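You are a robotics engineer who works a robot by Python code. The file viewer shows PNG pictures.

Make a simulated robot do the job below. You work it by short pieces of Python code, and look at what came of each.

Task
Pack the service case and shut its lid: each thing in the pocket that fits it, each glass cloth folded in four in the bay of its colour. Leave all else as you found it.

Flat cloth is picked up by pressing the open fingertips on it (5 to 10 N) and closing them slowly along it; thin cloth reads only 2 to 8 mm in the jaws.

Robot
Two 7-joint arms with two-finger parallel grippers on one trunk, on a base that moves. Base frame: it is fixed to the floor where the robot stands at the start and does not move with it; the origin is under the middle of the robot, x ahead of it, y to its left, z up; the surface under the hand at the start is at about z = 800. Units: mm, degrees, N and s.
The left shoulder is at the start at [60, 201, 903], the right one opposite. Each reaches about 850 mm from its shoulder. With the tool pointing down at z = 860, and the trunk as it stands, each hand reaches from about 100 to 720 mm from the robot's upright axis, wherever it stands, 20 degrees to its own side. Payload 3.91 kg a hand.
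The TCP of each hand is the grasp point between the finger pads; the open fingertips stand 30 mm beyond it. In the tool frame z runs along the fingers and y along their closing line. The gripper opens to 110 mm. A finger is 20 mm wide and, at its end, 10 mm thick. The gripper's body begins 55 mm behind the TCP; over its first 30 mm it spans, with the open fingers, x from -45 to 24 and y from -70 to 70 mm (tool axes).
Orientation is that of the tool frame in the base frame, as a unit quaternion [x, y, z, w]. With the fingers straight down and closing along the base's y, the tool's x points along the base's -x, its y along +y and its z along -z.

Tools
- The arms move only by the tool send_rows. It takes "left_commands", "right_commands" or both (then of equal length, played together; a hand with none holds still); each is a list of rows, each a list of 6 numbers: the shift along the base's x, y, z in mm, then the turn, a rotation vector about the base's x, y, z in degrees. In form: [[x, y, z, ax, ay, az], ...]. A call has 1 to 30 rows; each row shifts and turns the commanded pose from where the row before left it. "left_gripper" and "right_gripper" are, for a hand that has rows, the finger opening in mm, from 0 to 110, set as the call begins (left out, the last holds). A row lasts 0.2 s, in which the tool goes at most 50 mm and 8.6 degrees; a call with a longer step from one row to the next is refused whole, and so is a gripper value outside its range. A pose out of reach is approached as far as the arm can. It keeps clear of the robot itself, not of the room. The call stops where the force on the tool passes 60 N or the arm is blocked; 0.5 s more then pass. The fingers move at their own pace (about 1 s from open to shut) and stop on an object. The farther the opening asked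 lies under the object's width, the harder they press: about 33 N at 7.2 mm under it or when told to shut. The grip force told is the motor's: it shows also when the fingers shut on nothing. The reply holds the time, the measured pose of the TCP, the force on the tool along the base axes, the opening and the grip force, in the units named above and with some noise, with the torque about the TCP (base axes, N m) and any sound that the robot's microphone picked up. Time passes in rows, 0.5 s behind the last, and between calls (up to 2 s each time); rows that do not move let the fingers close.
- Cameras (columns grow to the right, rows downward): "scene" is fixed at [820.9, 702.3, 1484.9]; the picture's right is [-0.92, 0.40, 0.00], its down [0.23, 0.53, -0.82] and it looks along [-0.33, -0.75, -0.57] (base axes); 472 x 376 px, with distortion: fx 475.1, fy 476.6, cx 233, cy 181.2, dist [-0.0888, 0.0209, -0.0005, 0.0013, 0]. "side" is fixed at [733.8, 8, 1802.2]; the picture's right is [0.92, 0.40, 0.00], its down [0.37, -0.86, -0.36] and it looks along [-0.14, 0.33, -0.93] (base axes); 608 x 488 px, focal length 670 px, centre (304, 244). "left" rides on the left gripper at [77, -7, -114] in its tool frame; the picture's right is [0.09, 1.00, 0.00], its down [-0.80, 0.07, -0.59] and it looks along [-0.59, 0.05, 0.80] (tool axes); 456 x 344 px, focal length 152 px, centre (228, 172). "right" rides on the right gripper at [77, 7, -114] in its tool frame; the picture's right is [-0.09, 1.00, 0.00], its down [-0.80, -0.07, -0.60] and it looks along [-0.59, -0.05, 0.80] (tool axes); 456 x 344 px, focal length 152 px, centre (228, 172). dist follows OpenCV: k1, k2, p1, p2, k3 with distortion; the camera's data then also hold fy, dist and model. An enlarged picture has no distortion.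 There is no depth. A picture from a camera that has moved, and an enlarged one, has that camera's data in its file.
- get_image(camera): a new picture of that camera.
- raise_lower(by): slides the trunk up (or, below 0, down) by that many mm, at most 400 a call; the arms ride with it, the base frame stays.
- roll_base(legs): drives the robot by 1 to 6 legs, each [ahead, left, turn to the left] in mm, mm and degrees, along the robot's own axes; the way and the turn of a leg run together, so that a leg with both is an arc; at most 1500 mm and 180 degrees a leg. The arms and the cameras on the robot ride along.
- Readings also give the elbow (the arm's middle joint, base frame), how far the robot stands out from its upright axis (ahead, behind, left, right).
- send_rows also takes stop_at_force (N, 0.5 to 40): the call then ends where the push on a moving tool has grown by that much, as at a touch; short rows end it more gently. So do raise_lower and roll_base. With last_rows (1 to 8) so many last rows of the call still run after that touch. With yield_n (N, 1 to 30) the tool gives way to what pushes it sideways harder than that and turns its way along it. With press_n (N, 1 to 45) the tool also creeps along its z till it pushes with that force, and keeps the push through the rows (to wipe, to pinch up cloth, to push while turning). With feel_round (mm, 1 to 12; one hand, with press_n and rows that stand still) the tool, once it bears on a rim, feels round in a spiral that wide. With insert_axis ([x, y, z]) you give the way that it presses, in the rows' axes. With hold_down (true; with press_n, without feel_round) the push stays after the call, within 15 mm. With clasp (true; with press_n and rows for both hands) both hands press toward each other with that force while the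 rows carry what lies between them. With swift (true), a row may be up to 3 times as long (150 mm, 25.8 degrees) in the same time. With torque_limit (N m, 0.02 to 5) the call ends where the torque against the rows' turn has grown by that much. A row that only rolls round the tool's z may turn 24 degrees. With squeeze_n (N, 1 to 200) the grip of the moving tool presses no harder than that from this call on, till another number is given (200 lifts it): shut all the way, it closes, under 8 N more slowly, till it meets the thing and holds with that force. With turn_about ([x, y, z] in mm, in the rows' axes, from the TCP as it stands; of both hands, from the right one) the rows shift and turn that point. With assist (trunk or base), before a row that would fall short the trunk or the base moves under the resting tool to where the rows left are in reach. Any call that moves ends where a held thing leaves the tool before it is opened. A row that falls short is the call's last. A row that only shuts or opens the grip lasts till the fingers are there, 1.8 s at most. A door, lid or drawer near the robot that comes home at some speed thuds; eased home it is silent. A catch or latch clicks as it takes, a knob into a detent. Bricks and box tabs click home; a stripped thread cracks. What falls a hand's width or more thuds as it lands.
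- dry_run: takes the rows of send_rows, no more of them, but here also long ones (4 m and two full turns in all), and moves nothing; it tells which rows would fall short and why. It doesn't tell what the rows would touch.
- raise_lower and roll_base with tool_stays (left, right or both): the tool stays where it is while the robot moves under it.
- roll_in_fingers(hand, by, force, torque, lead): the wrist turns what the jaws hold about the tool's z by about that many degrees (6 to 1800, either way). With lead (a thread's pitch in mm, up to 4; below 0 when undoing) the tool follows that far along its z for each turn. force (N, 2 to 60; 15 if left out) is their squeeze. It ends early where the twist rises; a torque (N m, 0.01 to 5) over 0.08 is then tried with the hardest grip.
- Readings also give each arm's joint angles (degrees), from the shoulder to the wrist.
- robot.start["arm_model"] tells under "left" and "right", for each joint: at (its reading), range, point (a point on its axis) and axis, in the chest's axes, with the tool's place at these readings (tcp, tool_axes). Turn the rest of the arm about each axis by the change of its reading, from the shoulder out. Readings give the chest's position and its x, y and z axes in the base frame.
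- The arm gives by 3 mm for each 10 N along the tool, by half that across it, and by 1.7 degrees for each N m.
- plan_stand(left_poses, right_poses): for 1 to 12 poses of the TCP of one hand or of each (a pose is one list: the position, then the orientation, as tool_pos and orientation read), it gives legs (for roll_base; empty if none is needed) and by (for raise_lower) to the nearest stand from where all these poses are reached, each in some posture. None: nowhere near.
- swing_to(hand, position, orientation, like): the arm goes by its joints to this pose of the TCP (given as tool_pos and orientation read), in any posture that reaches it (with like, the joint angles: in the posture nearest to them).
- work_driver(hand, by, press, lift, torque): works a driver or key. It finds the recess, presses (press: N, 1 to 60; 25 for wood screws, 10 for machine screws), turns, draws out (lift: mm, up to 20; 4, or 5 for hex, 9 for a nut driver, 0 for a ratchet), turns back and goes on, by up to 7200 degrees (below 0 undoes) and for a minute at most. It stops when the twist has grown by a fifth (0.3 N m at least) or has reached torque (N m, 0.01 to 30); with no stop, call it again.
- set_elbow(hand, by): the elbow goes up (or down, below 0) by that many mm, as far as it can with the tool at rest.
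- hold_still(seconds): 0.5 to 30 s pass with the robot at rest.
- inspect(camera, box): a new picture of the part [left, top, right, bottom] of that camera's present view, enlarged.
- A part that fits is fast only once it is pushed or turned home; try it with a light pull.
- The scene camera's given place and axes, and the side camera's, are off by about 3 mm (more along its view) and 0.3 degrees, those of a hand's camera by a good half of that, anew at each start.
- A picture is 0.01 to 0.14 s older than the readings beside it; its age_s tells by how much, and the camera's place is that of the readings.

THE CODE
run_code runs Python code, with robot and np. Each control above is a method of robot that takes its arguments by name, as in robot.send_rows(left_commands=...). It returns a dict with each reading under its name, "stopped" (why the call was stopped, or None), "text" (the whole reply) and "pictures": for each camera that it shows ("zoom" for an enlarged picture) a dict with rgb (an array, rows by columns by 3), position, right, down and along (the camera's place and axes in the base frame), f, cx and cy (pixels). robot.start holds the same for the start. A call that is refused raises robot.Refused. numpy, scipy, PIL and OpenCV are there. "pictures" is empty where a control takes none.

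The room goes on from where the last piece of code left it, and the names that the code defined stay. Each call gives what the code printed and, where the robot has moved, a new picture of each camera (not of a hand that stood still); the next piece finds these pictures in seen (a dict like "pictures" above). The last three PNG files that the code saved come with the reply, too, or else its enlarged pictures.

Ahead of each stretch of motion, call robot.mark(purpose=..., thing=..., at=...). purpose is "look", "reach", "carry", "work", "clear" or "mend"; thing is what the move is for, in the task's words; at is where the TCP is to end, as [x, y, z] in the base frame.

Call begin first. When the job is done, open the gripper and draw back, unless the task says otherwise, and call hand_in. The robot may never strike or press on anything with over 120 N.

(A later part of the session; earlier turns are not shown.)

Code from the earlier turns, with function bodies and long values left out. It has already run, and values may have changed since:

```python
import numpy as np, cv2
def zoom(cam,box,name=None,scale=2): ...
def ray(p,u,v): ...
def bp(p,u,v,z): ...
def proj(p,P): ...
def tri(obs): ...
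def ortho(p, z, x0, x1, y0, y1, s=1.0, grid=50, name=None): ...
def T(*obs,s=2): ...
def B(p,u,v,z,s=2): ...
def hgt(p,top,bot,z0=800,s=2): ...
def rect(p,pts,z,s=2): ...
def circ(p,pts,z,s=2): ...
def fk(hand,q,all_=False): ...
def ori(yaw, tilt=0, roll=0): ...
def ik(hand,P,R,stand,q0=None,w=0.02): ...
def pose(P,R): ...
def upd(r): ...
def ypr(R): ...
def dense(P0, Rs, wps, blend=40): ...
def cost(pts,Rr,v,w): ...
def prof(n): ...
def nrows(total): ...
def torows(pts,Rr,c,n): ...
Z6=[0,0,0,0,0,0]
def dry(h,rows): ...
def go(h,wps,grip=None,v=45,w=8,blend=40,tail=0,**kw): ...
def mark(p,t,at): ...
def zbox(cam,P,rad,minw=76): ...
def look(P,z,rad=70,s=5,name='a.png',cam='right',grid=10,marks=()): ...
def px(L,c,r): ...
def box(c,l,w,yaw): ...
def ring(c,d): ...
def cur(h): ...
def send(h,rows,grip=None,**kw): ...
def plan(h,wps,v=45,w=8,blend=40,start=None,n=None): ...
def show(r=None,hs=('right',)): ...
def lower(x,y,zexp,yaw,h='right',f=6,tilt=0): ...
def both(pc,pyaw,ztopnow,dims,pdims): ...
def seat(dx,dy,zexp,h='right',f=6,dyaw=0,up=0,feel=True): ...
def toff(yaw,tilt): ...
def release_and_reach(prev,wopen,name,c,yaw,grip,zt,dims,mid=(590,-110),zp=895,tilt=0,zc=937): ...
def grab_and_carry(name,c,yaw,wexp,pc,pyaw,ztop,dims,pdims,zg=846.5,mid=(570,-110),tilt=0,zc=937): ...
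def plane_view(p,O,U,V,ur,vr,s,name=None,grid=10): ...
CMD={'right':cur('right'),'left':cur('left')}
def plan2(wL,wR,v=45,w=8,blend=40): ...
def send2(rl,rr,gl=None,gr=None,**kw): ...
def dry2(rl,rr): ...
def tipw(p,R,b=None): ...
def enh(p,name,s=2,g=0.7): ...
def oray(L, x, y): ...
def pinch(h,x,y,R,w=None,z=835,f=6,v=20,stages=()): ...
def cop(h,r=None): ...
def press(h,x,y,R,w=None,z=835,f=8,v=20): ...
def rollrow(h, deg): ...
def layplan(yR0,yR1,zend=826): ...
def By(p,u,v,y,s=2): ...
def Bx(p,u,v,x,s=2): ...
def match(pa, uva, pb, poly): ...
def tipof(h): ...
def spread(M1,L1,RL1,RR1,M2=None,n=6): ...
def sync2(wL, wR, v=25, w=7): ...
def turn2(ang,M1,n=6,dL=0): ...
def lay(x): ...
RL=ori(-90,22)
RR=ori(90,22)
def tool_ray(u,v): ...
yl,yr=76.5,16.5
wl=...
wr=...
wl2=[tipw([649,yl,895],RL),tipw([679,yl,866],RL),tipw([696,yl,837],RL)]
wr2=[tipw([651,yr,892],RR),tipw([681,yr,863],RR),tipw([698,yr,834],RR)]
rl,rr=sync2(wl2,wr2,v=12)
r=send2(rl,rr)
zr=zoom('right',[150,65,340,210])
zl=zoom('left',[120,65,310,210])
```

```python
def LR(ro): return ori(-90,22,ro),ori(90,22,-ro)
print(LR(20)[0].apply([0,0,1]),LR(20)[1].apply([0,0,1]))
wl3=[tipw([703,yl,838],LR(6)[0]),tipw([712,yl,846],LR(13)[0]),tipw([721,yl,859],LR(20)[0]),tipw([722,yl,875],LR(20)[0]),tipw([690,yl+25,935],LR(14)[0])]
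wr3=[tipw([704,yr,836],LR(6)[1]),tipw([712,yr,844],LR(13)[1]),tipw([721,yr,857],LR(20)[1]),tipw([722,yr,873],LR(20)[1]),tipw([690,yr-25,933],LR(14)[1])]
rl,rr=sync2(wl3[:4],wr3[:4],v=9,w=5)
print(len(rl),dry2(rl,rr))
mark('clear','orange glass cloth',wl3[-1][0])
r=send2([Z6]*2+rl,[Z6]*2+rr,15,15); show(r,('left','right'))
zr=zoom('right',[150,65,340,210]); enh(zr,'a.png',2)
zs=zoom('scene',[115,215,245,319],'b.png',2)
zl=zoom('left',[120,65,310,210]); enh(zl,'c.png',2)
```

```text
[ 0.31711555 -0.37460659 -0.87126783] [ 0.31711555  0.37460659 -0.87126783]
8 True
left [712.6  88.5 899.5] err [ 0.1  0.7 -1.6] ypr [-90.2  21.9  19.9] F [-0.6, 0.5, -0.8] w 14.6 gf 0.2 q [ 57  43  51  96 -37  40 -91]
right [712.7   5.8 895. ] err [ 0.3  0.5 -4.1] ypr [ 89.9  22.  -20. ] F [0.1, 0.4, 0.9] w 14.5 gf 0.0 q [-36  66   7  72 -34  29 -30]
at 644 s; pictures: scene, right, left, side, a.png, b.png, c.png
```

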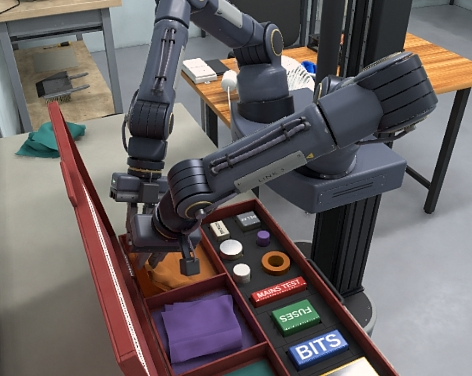

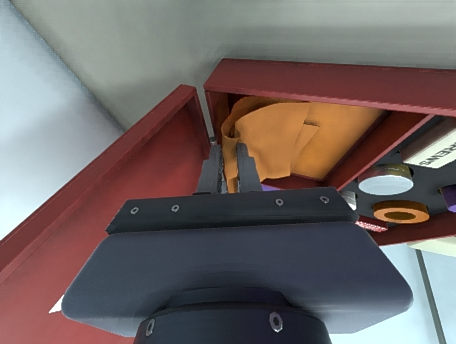

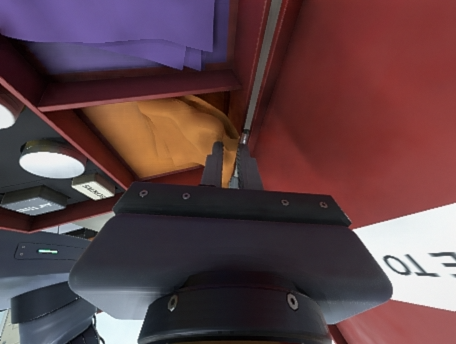

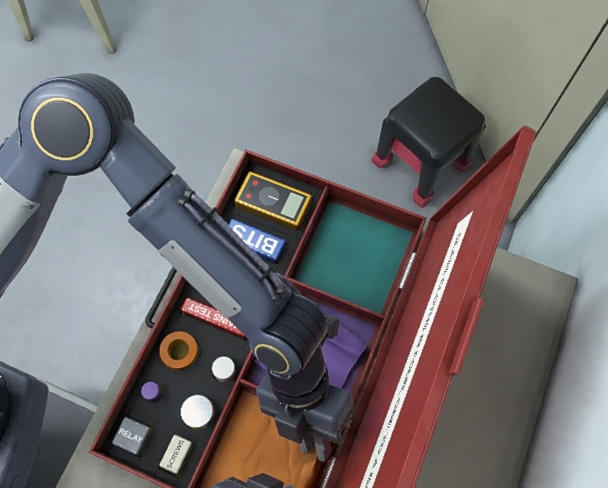

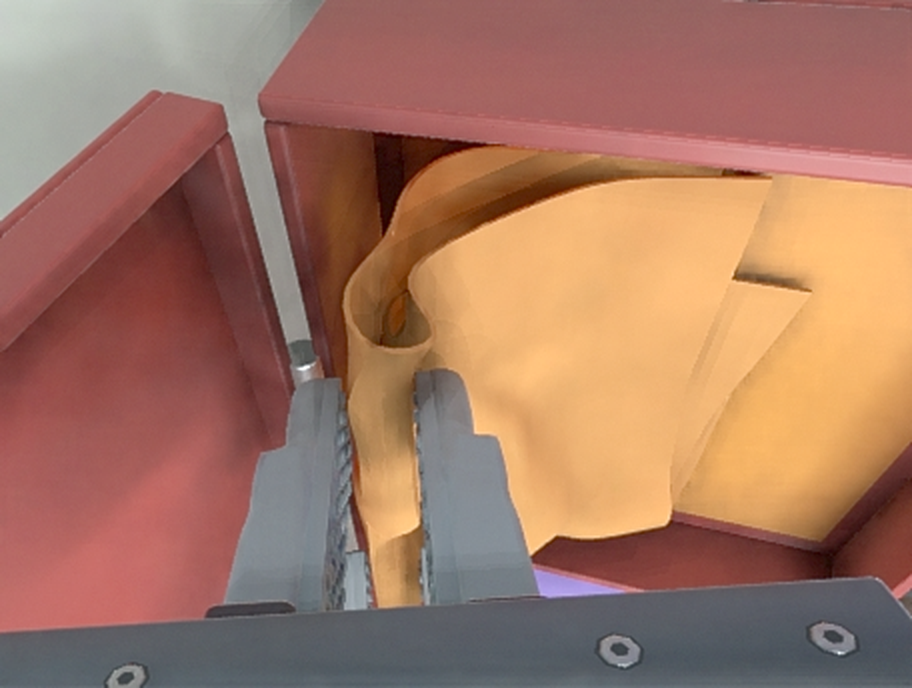

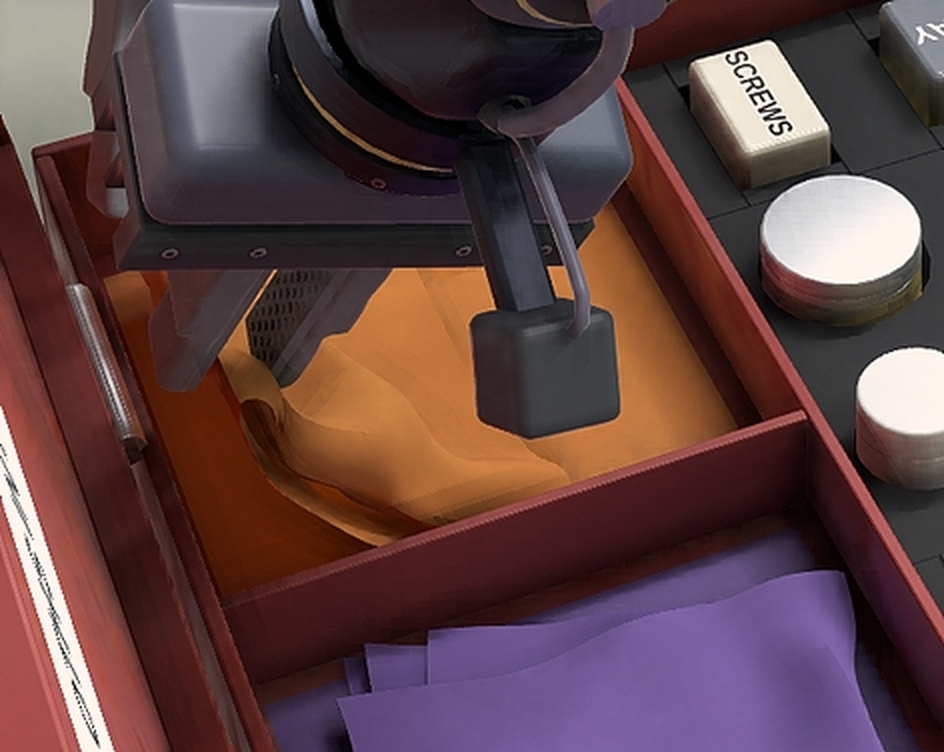

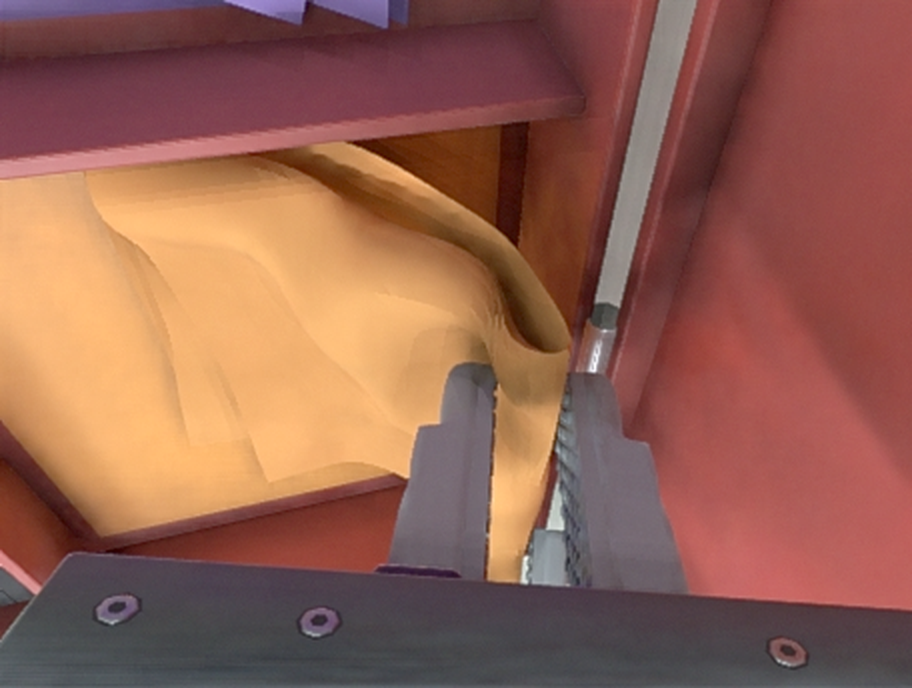

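```python
mark('mend','orange glass cloth',CMD['left'][0])
r=send2([Z6]*4,[Z6]*4,0,0); show(r,('left','right'))
zr=zoom('right',[150,65,340,210]); enh(zr,'a.png',2)
zl=zoom('left',[120,65,310,210]); enh(zl,'c.png',2)
```

```text
left [710.8  87.4 897.5] err [-1.6 -0.3 -3.7] ypr [-90.4  21.4  20. ] F [0.4, 0.1, 0.2] w 3.4 gf 33.0 q [ 57  43  51  97 -38  40 -91]
right [713.    4.4 895.7] err [ 0.5 -0.9 -3.4] ypr [ 90.   21.7 -20.1] F [0.2, 0.4, 0.2] w 2.8 gf 32.6 q [-36  67   7  72 -35  29 -30]
at 647 s; pictures: scene, right, left, side, a.png, c.png
```

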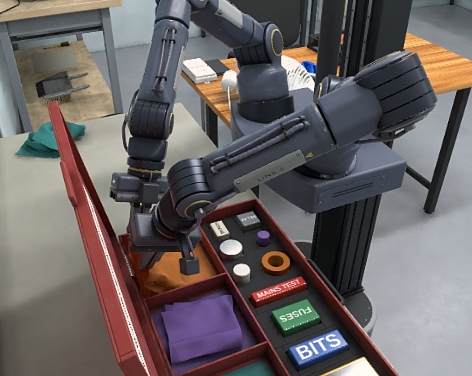

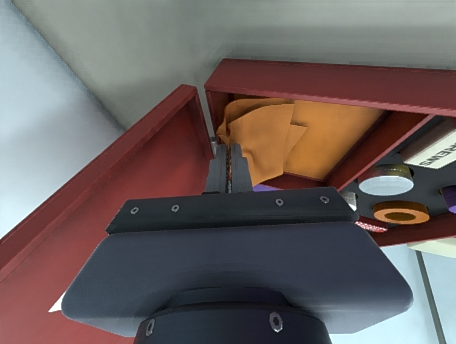

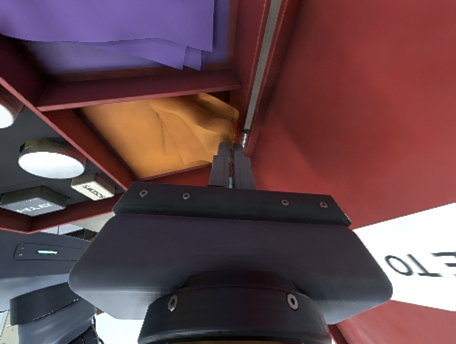

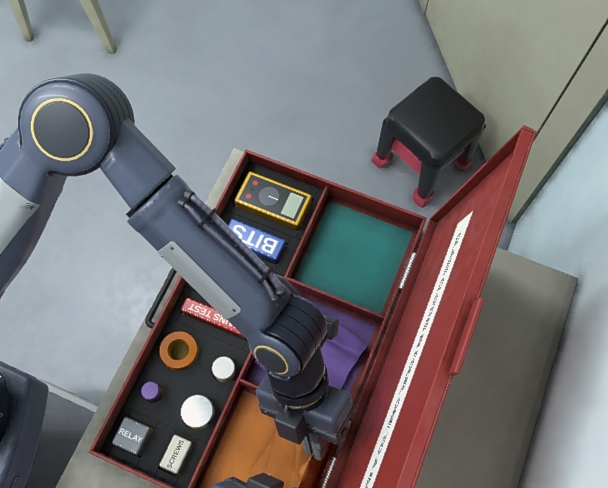

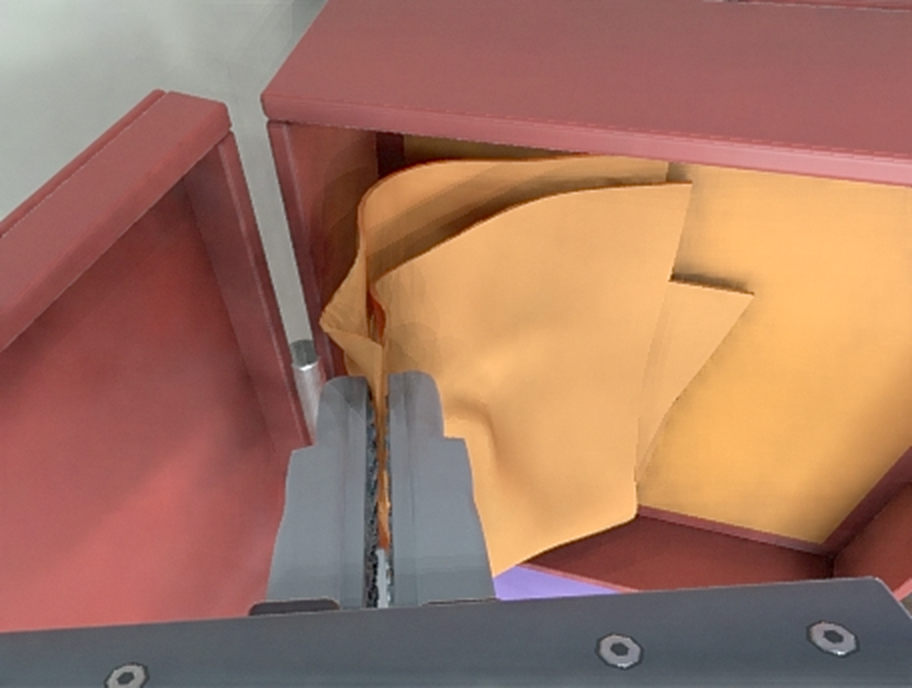

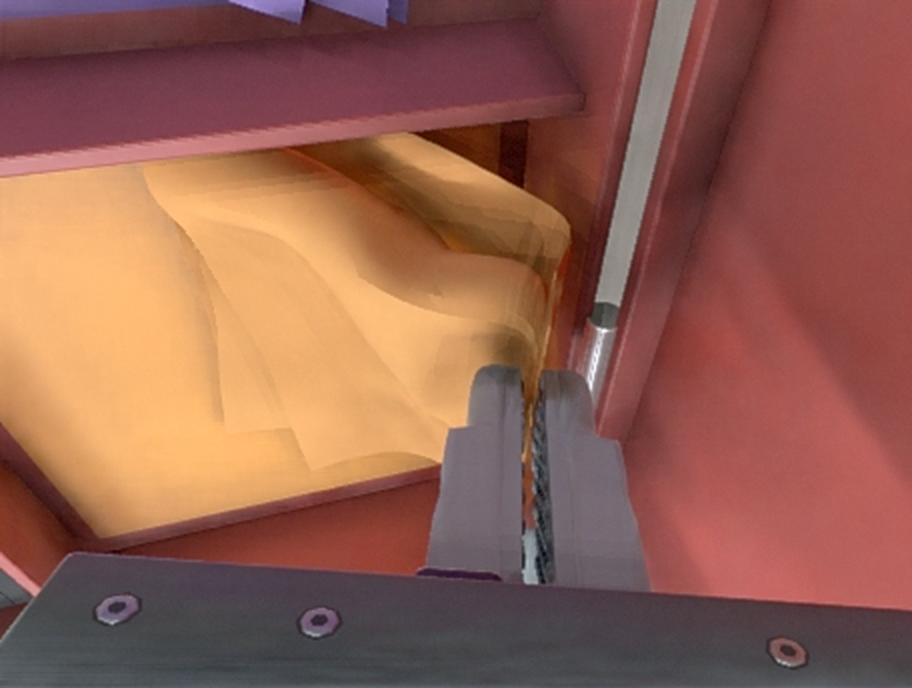

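```python
mark('mend','orange glass cloth',[612,88,939])
yl,yr=76.5,16.5
def both(lst,dzl=2):
    return [tipw([x,yl,z+dzl],LR(ro)[0]) for x,z,ro in lst],[tipw([x,yr,z],LR(ro)[1]) for x,z,ro in lst]
a,b=both([(700,915,12),(660,955,4),(610,974,0),(560,974,0),(544,964,0),(548,946,0),(575,929,0),(612,916,0)])
rl,rr=sync2(a,b,v=20,w=5)
print(len(rl),dry2(rl,rr))
r=send2(rl,rr); show(r,('left','right'))
zr=zoom('right',[150,55,320,200]); enh(zr,'a.png',2)
zs=zoom('scene',[115,205,255,317],'b.png',2)
zl=zoom('left',[140,55,310,200]); enh(zl,'c.png',2)
```

```text
18 True
left [614.2  86.6 943.2] err [ 2.2 -1.1 -2.7] ypr [-90.   21.4  -0. ] F [0.4, 0.2, 0.5] w 3.3 gf 33.0 q [ 61  31  54 102 -27  61 -88]
right [612.8   4.8 941.6] err [ 0.7 -0.4 -2.2] ypr [90.1 21.9 -0.1] F [0.7, -0.3, -0.7] w 2.7 gf 32.5 q [-33  60  19  78 -22  44 -31]
at 651 s; pictures: scene, right, left, side, a.png, b.png, c.png
```

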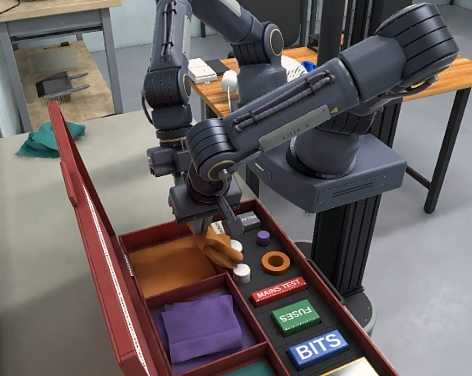

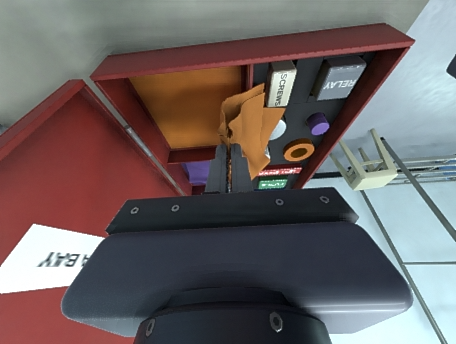

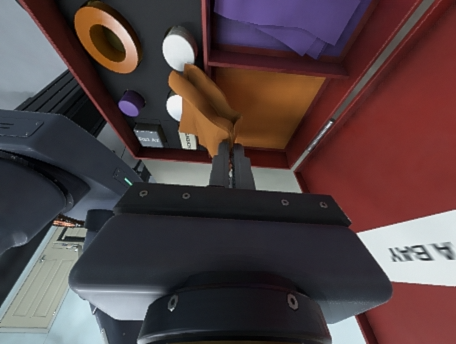

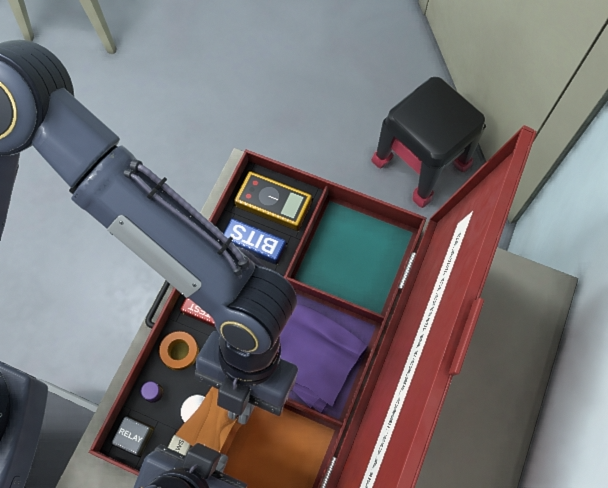

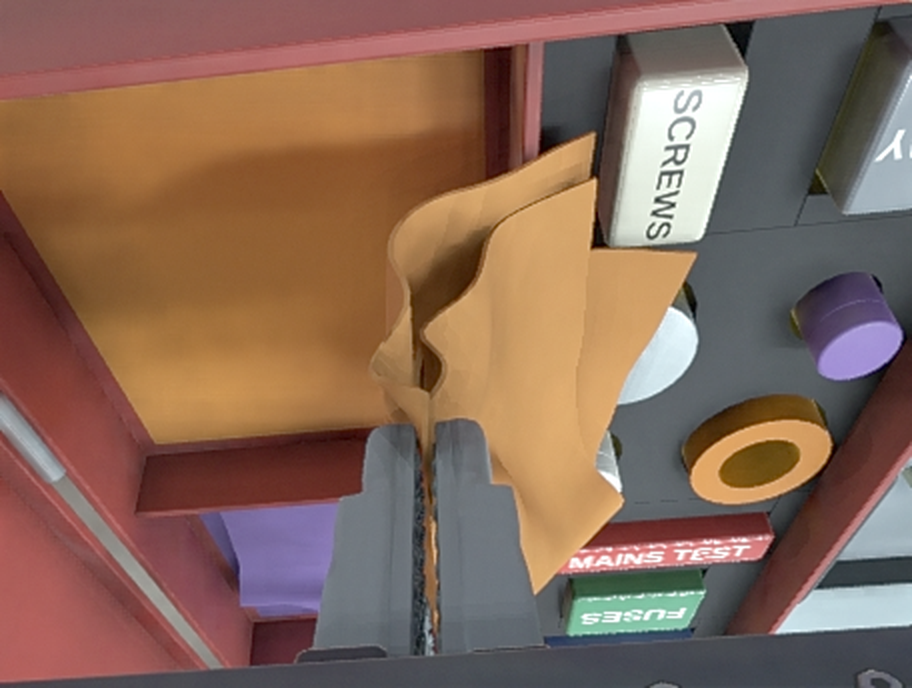

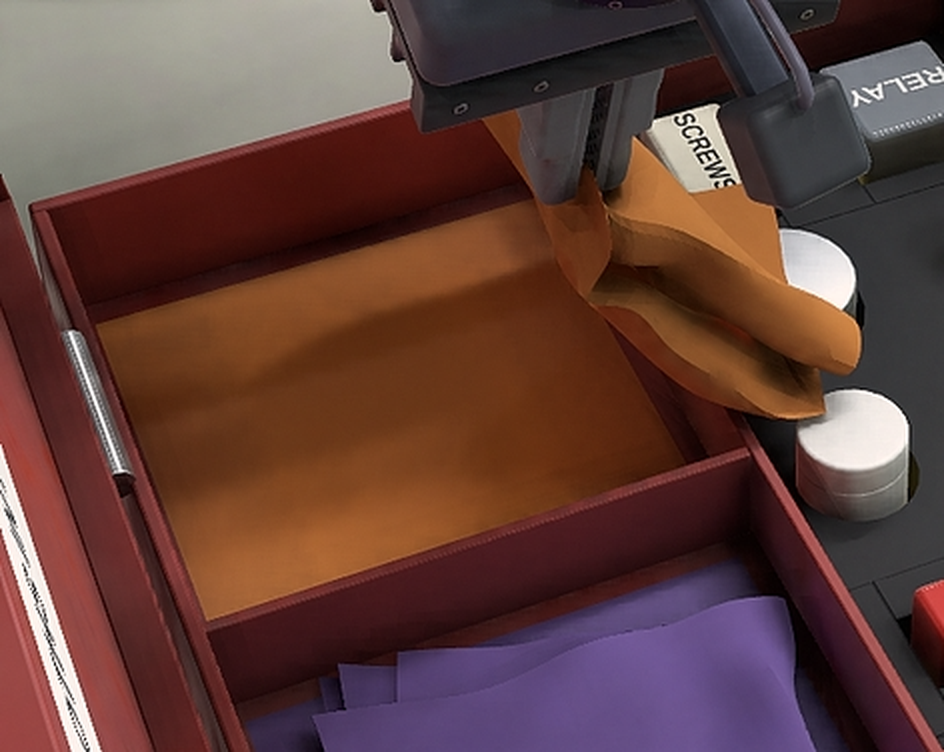

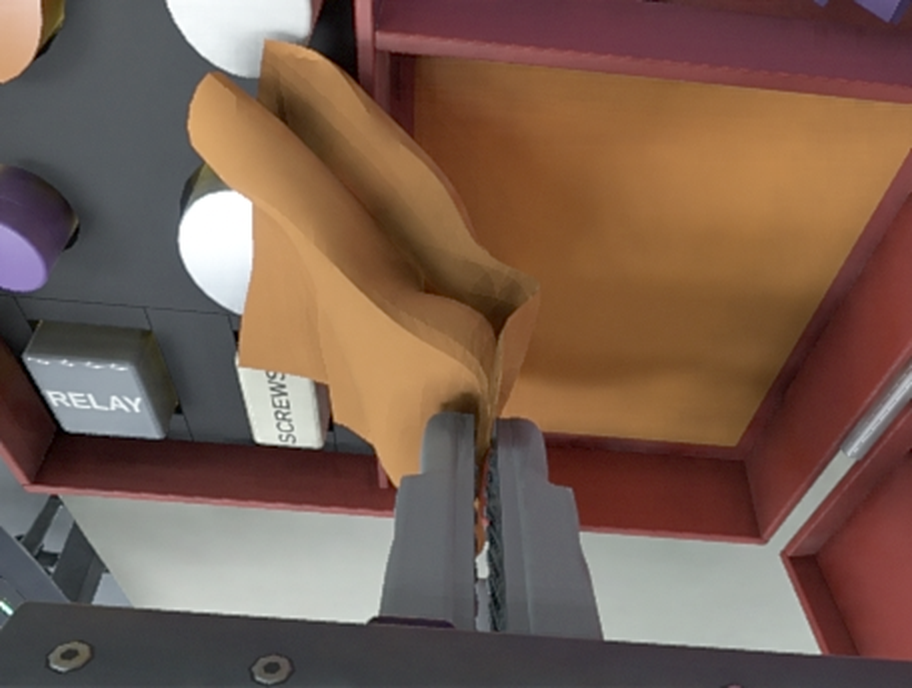

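```python
print('bottom crease end',T((zs,822,415),(zl,265,42)))
print('top crease end',T((zs,852,372),(zl,213,73)))
print('inner corner',T((zr,697,253),(zl,242,368)))
print([B(zr,595/2,132/2,z) if False else None for z in (845,)])
for uv in ((595,132),(597,178)):
    o,d=ray(zr,uv[0]/2,uv[1]/2); print(uv,[np.round(o+d*(z-o[2])/d[2]) for z in (835,845,855)])
```

```text
bottom crease end (array([559.8, 122.2, 840.6]), [array([-3.9,  0.6]), array([-5. , -2.1])])
top crease end (array([549.3, 118.7, 849.5]), [array([-4.3,  1.2]), array([-6.1, -1.5])])
inner corner (array([536.6,  23.2, 842.7]), [array([-4.8, -0.7]), array([-3.8,  0.7])])
[None]
(595, 132) [array([565.,  -8., 835.]), array([567., -14., 845.]), array([569., -19., 855.])]
(597, 178) [array([563.,   4., 835.]), array([565.,  -2., 845.]), array([568.,  -8., 855.])]
at 651 s; pictures: none, as the robot has not moved
```

```python
yl,yr=65.5,5.5
a,b=both([(648,900,0),(680,868,2),(693,832,4)],dzl=1)
rl,rr=sync2(a,b,v=12,w=5)
print(len(rl),dry2(rl,rr))
r=send2(rl,rr); show(r,('left','right'))
zr=zoom('right',[150,65,340,210]); enh(zr,'a.png',2)
zs=zoom('side',[190,370,340,488],'b.png',2)
zl=zoom('left',[120,65,310,210]); enh(zl,'c.png',2)
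```

```text
13 True
left [691.2  76.1 858.1] err [ 0.1 -0.7 -2.7] ypr [-90.3  21.7   3.8] F [0.2, -1.0, -0.1] w 3.4 gf 32.6 q [ 50  48  45  91 -37  53 -85]
right [689.4  -7.2 858.1] err [-1.7 -1.5 -1.6] ypr [89.9 21.6 -4.2] F [-0.6, 0.8, 1.1] w 2.8 gf 32.9 q [-28  72  16  68 -26  40 -39]
at 654 s; pictures: scene, right, left, side, a.png, b.png, c.png
```

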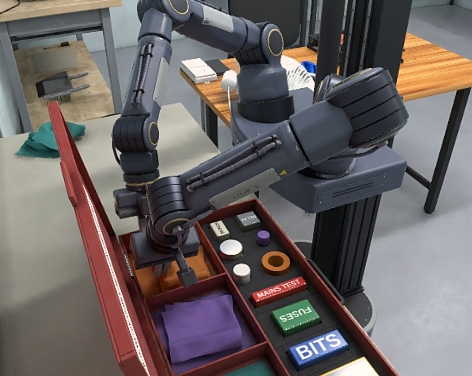

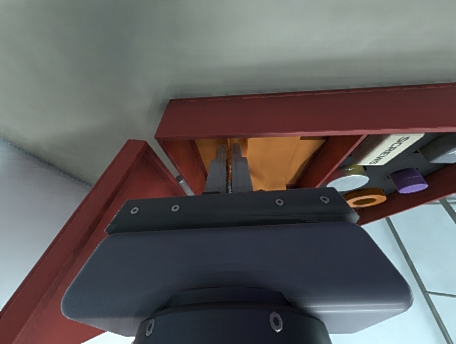

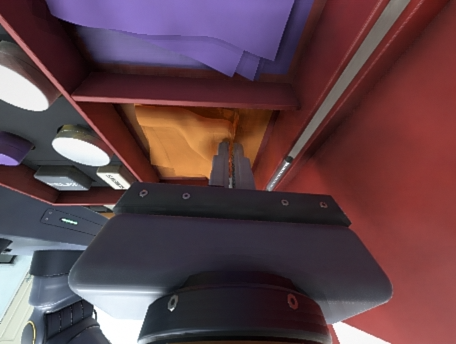

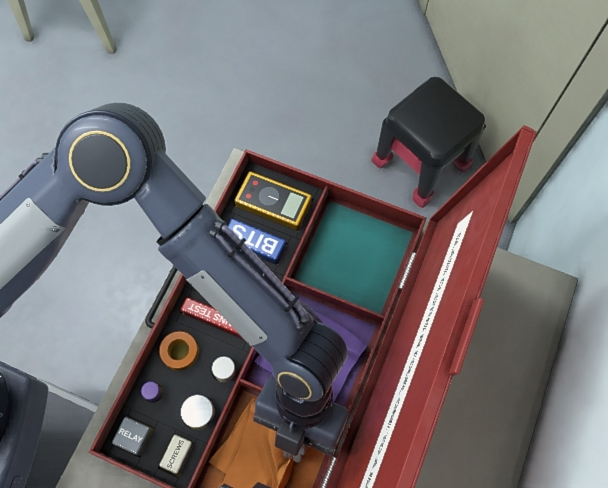

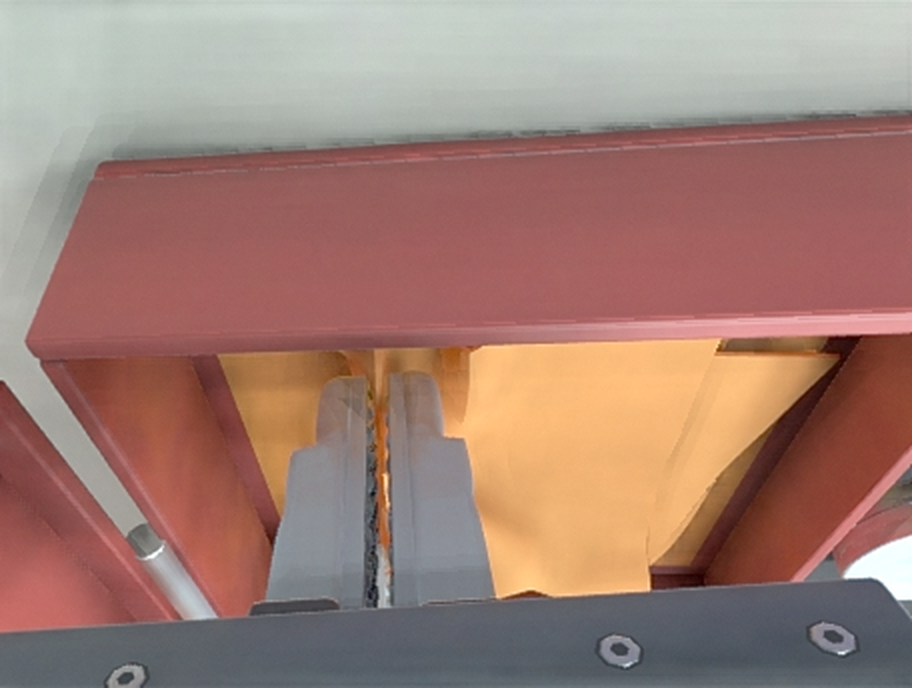

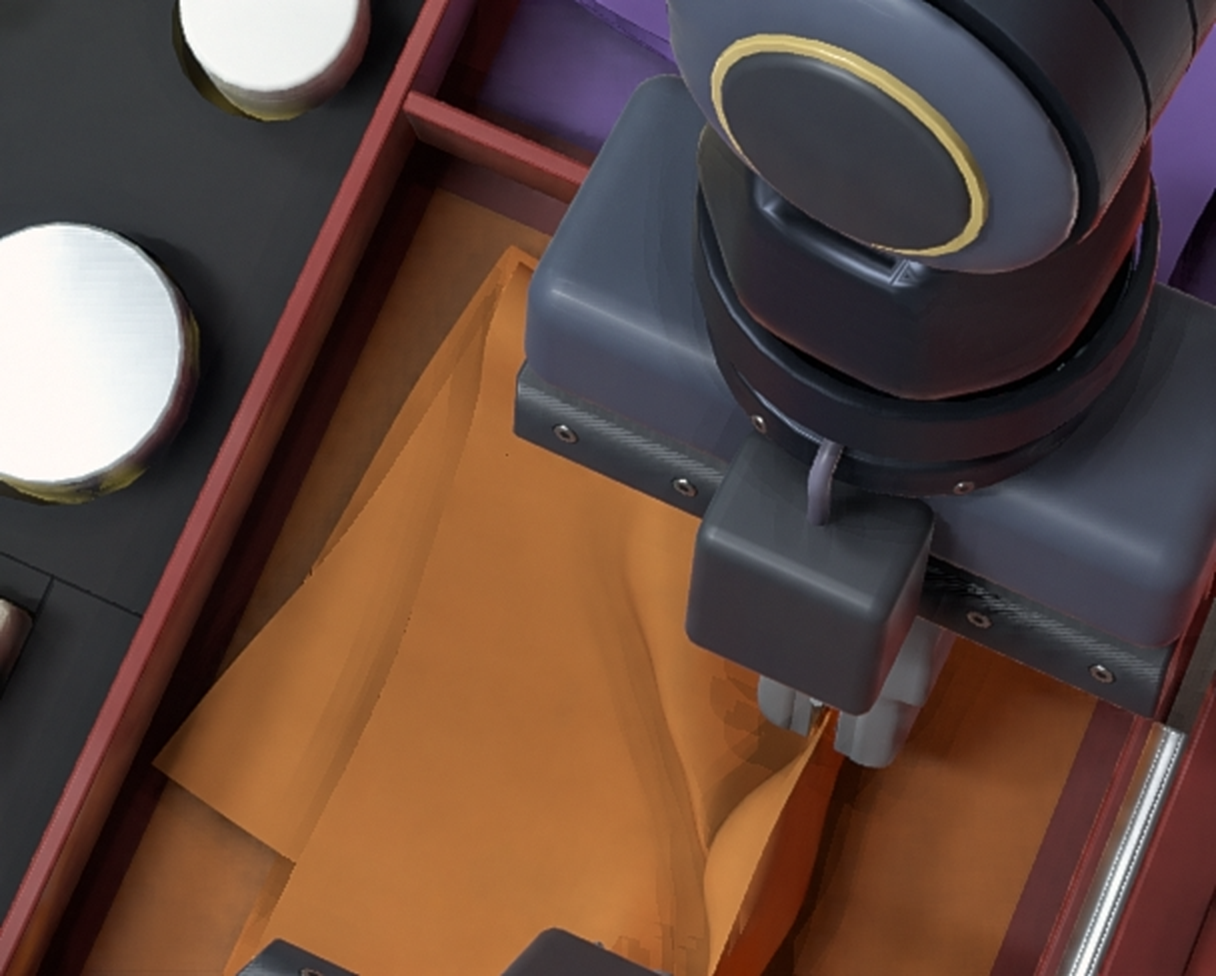

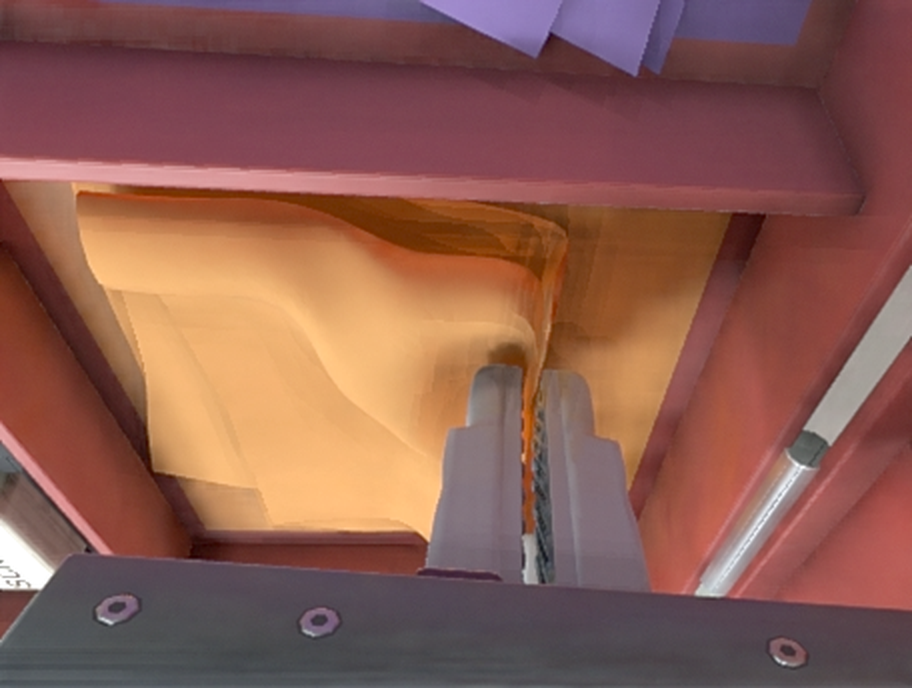

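```python
mark('clear','orange glass cloth',[680,100,930])
r=send2([Z6]*4,[Z6]*4,52,52); show(r,('left','right'))
zr=zoom('right',[150,65,340,210]); enh(zr,'a.png',2)
zs=zoom('side',[190,370,340,488],'b.png',2)
zl=zoom('left',[120,65,310,210]); enh(zl,'c.png',2)
```

```text
left [691.2  76.  856.4] err [ 0.2 -0.7 -4.3] ypr [-90.2  21.7   3.8] F [0.3, -0.4, 0.5] w 52.0 gf 0.0 q [ 50  48  45  91 -37  53 -86]
right [690.8  -7.3 858.4] err [-0.2 -1.6 -1.4] ypr [89.9 21.9 -4.3] F [-0.3, -0.2, 0.5] w 52.2 gf 0.0 q [-28  72  16  68 -26  39 -39]
at 655 s; pictures: scene, right, left, side, a.png, b.png, c.png
```

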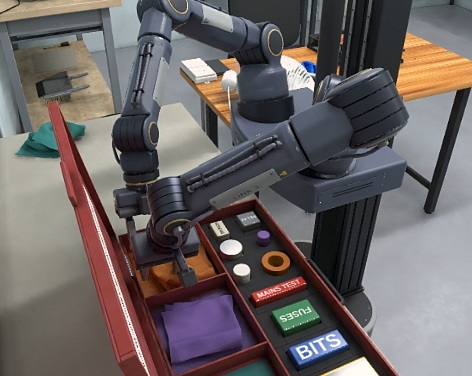

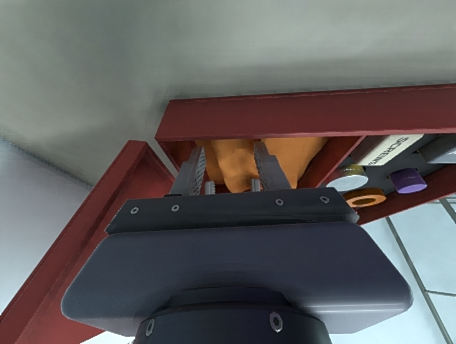

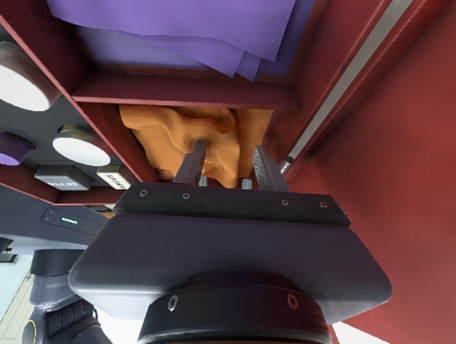

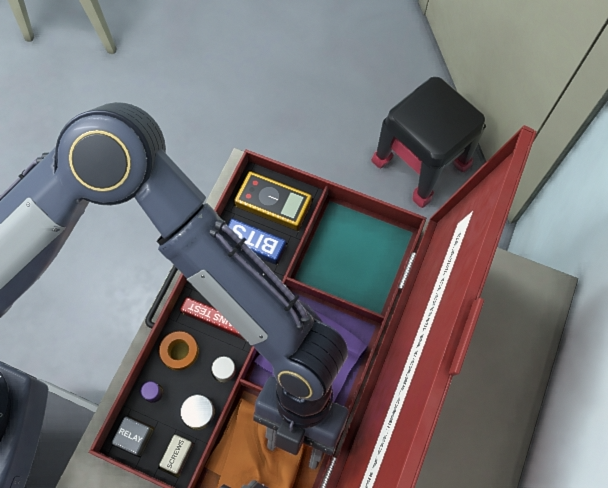

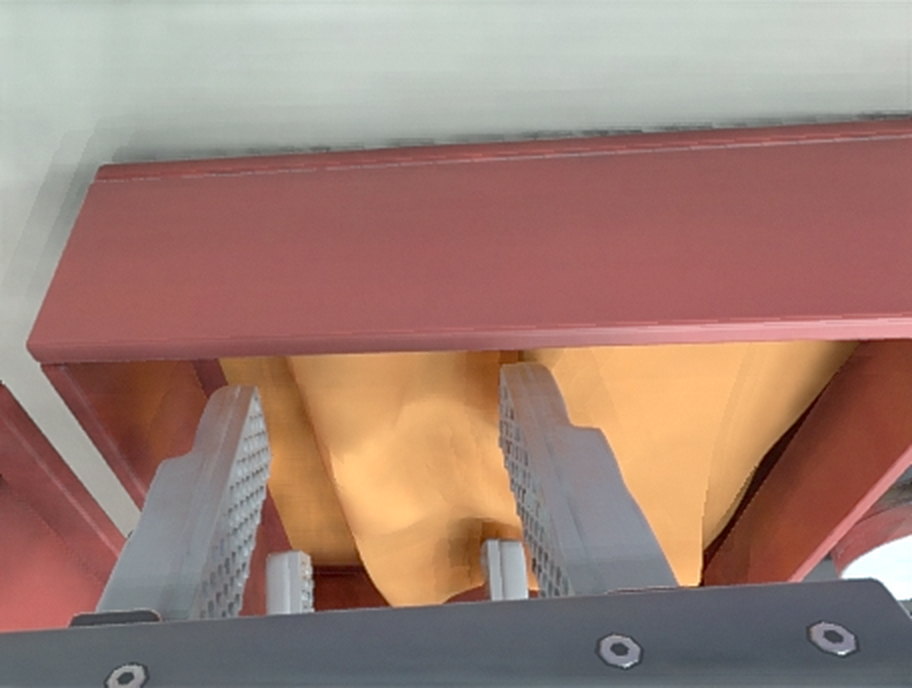

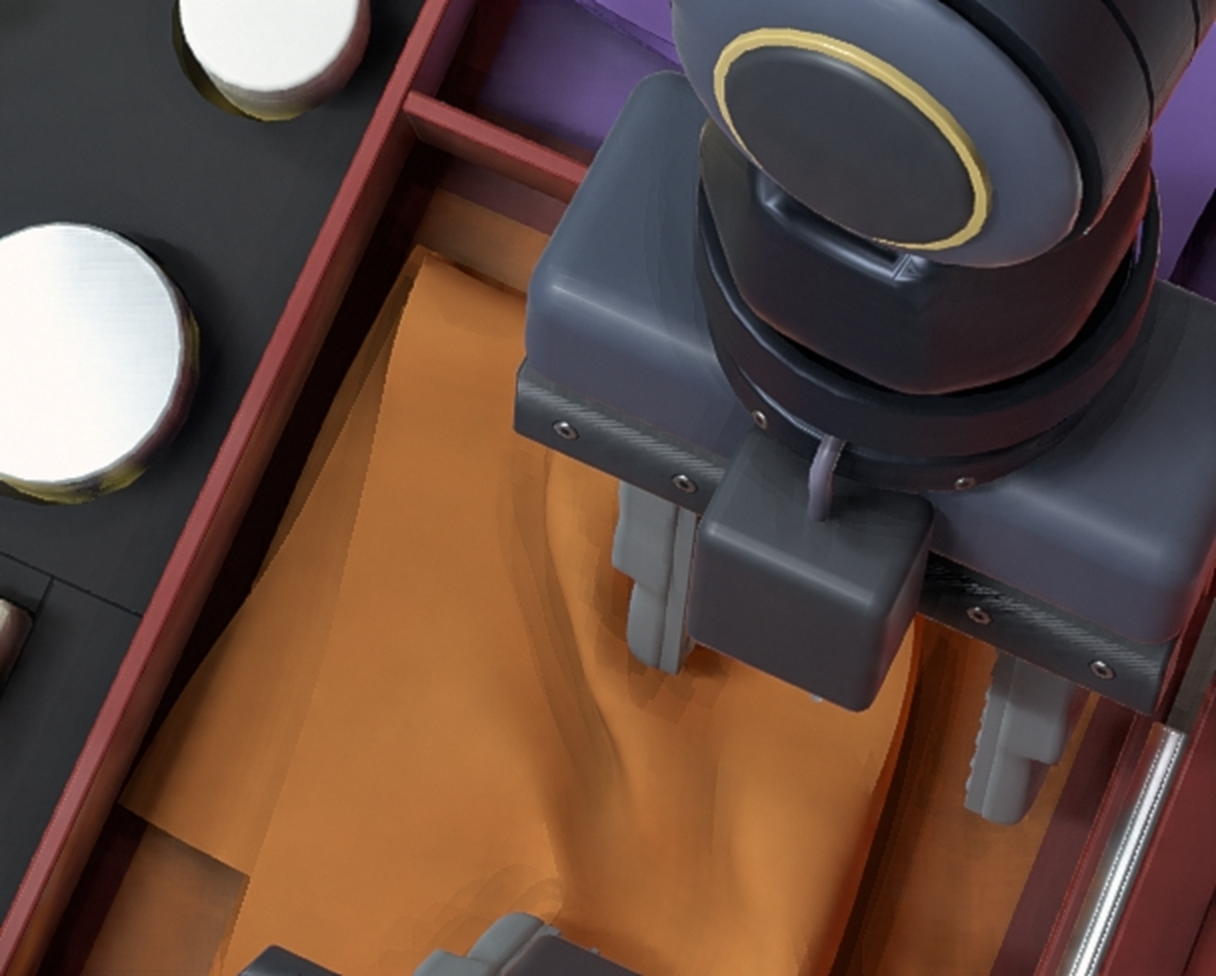

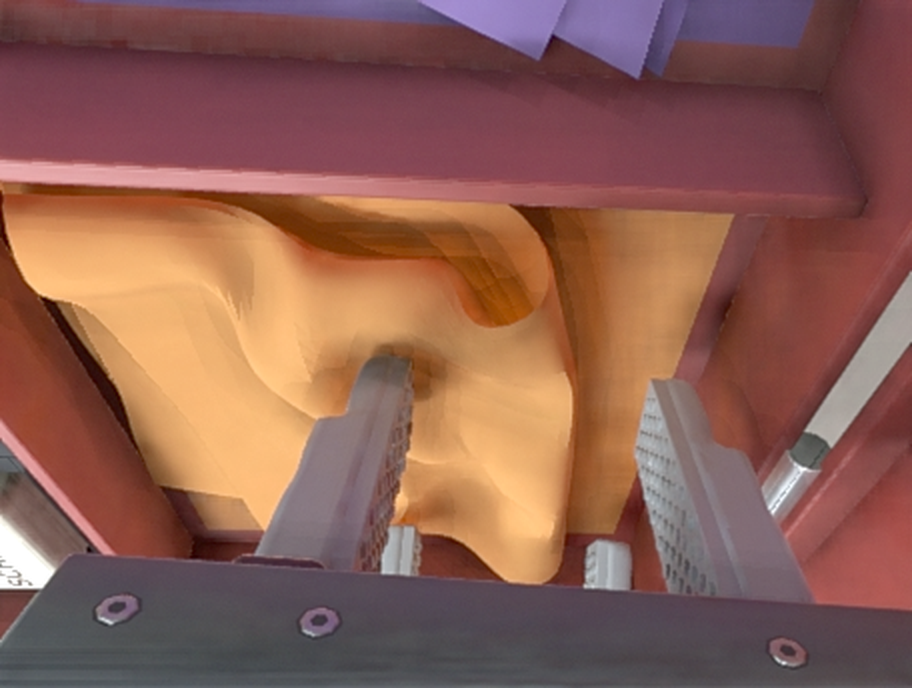

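```python
a,b=both([(695,833,5),(698,836,7),(699,842,8)],dzl=1)
rl,rr=sync2(a,b,v=5,w=3)
r=send2(rl,rr,30,30); show(r,('left','right'))
wl4=[tipw([696,yl,872],LR(8)[0]),tipw([650,yl+40,935],LR(4)[0])]
wr4=[tipw([696,yr,872],LR(8)[1]),tipw([650,yr-40,935],LR(4)[1])]
rl,rr=sync2(wl4,wr4,v=22)
r=send2(rl,rr); show(r,('left','right'))
zr=zoom('right',[150,65,320,200]); enh(zr,'a.png',2)
zs=zoom('side',[190,370,340,488],'b.png',2)
zl=zoom('left',[140,65,310,200]); enh(zl,'c.png',2)
```

```text
left [693.5  76.3 868.1] err [-1.6 -0.4 -2.4] ypr [-90.3  21.5   7.9] F [-1.3, -0.5, 0.6] w 29.8 gf 0.1 q [ 52  47  47  93 -39  50 -85]
right [695.3  -7.4 866.5] err [ 0.2 -1.6 -3. ] ypr [89.9 21.8 -7.8] F [0.7, 0.5, -0.3] w 29.8 gf 0.1 q [-30  70  14  70 -27  36 -38]
left [647.6 116.9 958.4] err [-0.5  0.2 -4.4] ypr [-90.1  22.    3.9] F [-0.8, 0.1, 0.1] w 29.8 gf 0.1 q [ 62  34  55  94 -28  64 -92]
right [647.5 -47.2 960.9] err [-0.5 -1.4 -1.9] ypr [89.7 21.7 -4.2] F [1.4, 0.3, -0.2] w 29.8 gf 0.1 q [-28  54  18  82 -23  44 -36]
at 659 s; pictures: scene, right, left, side, a.png, b.png, c.png
```

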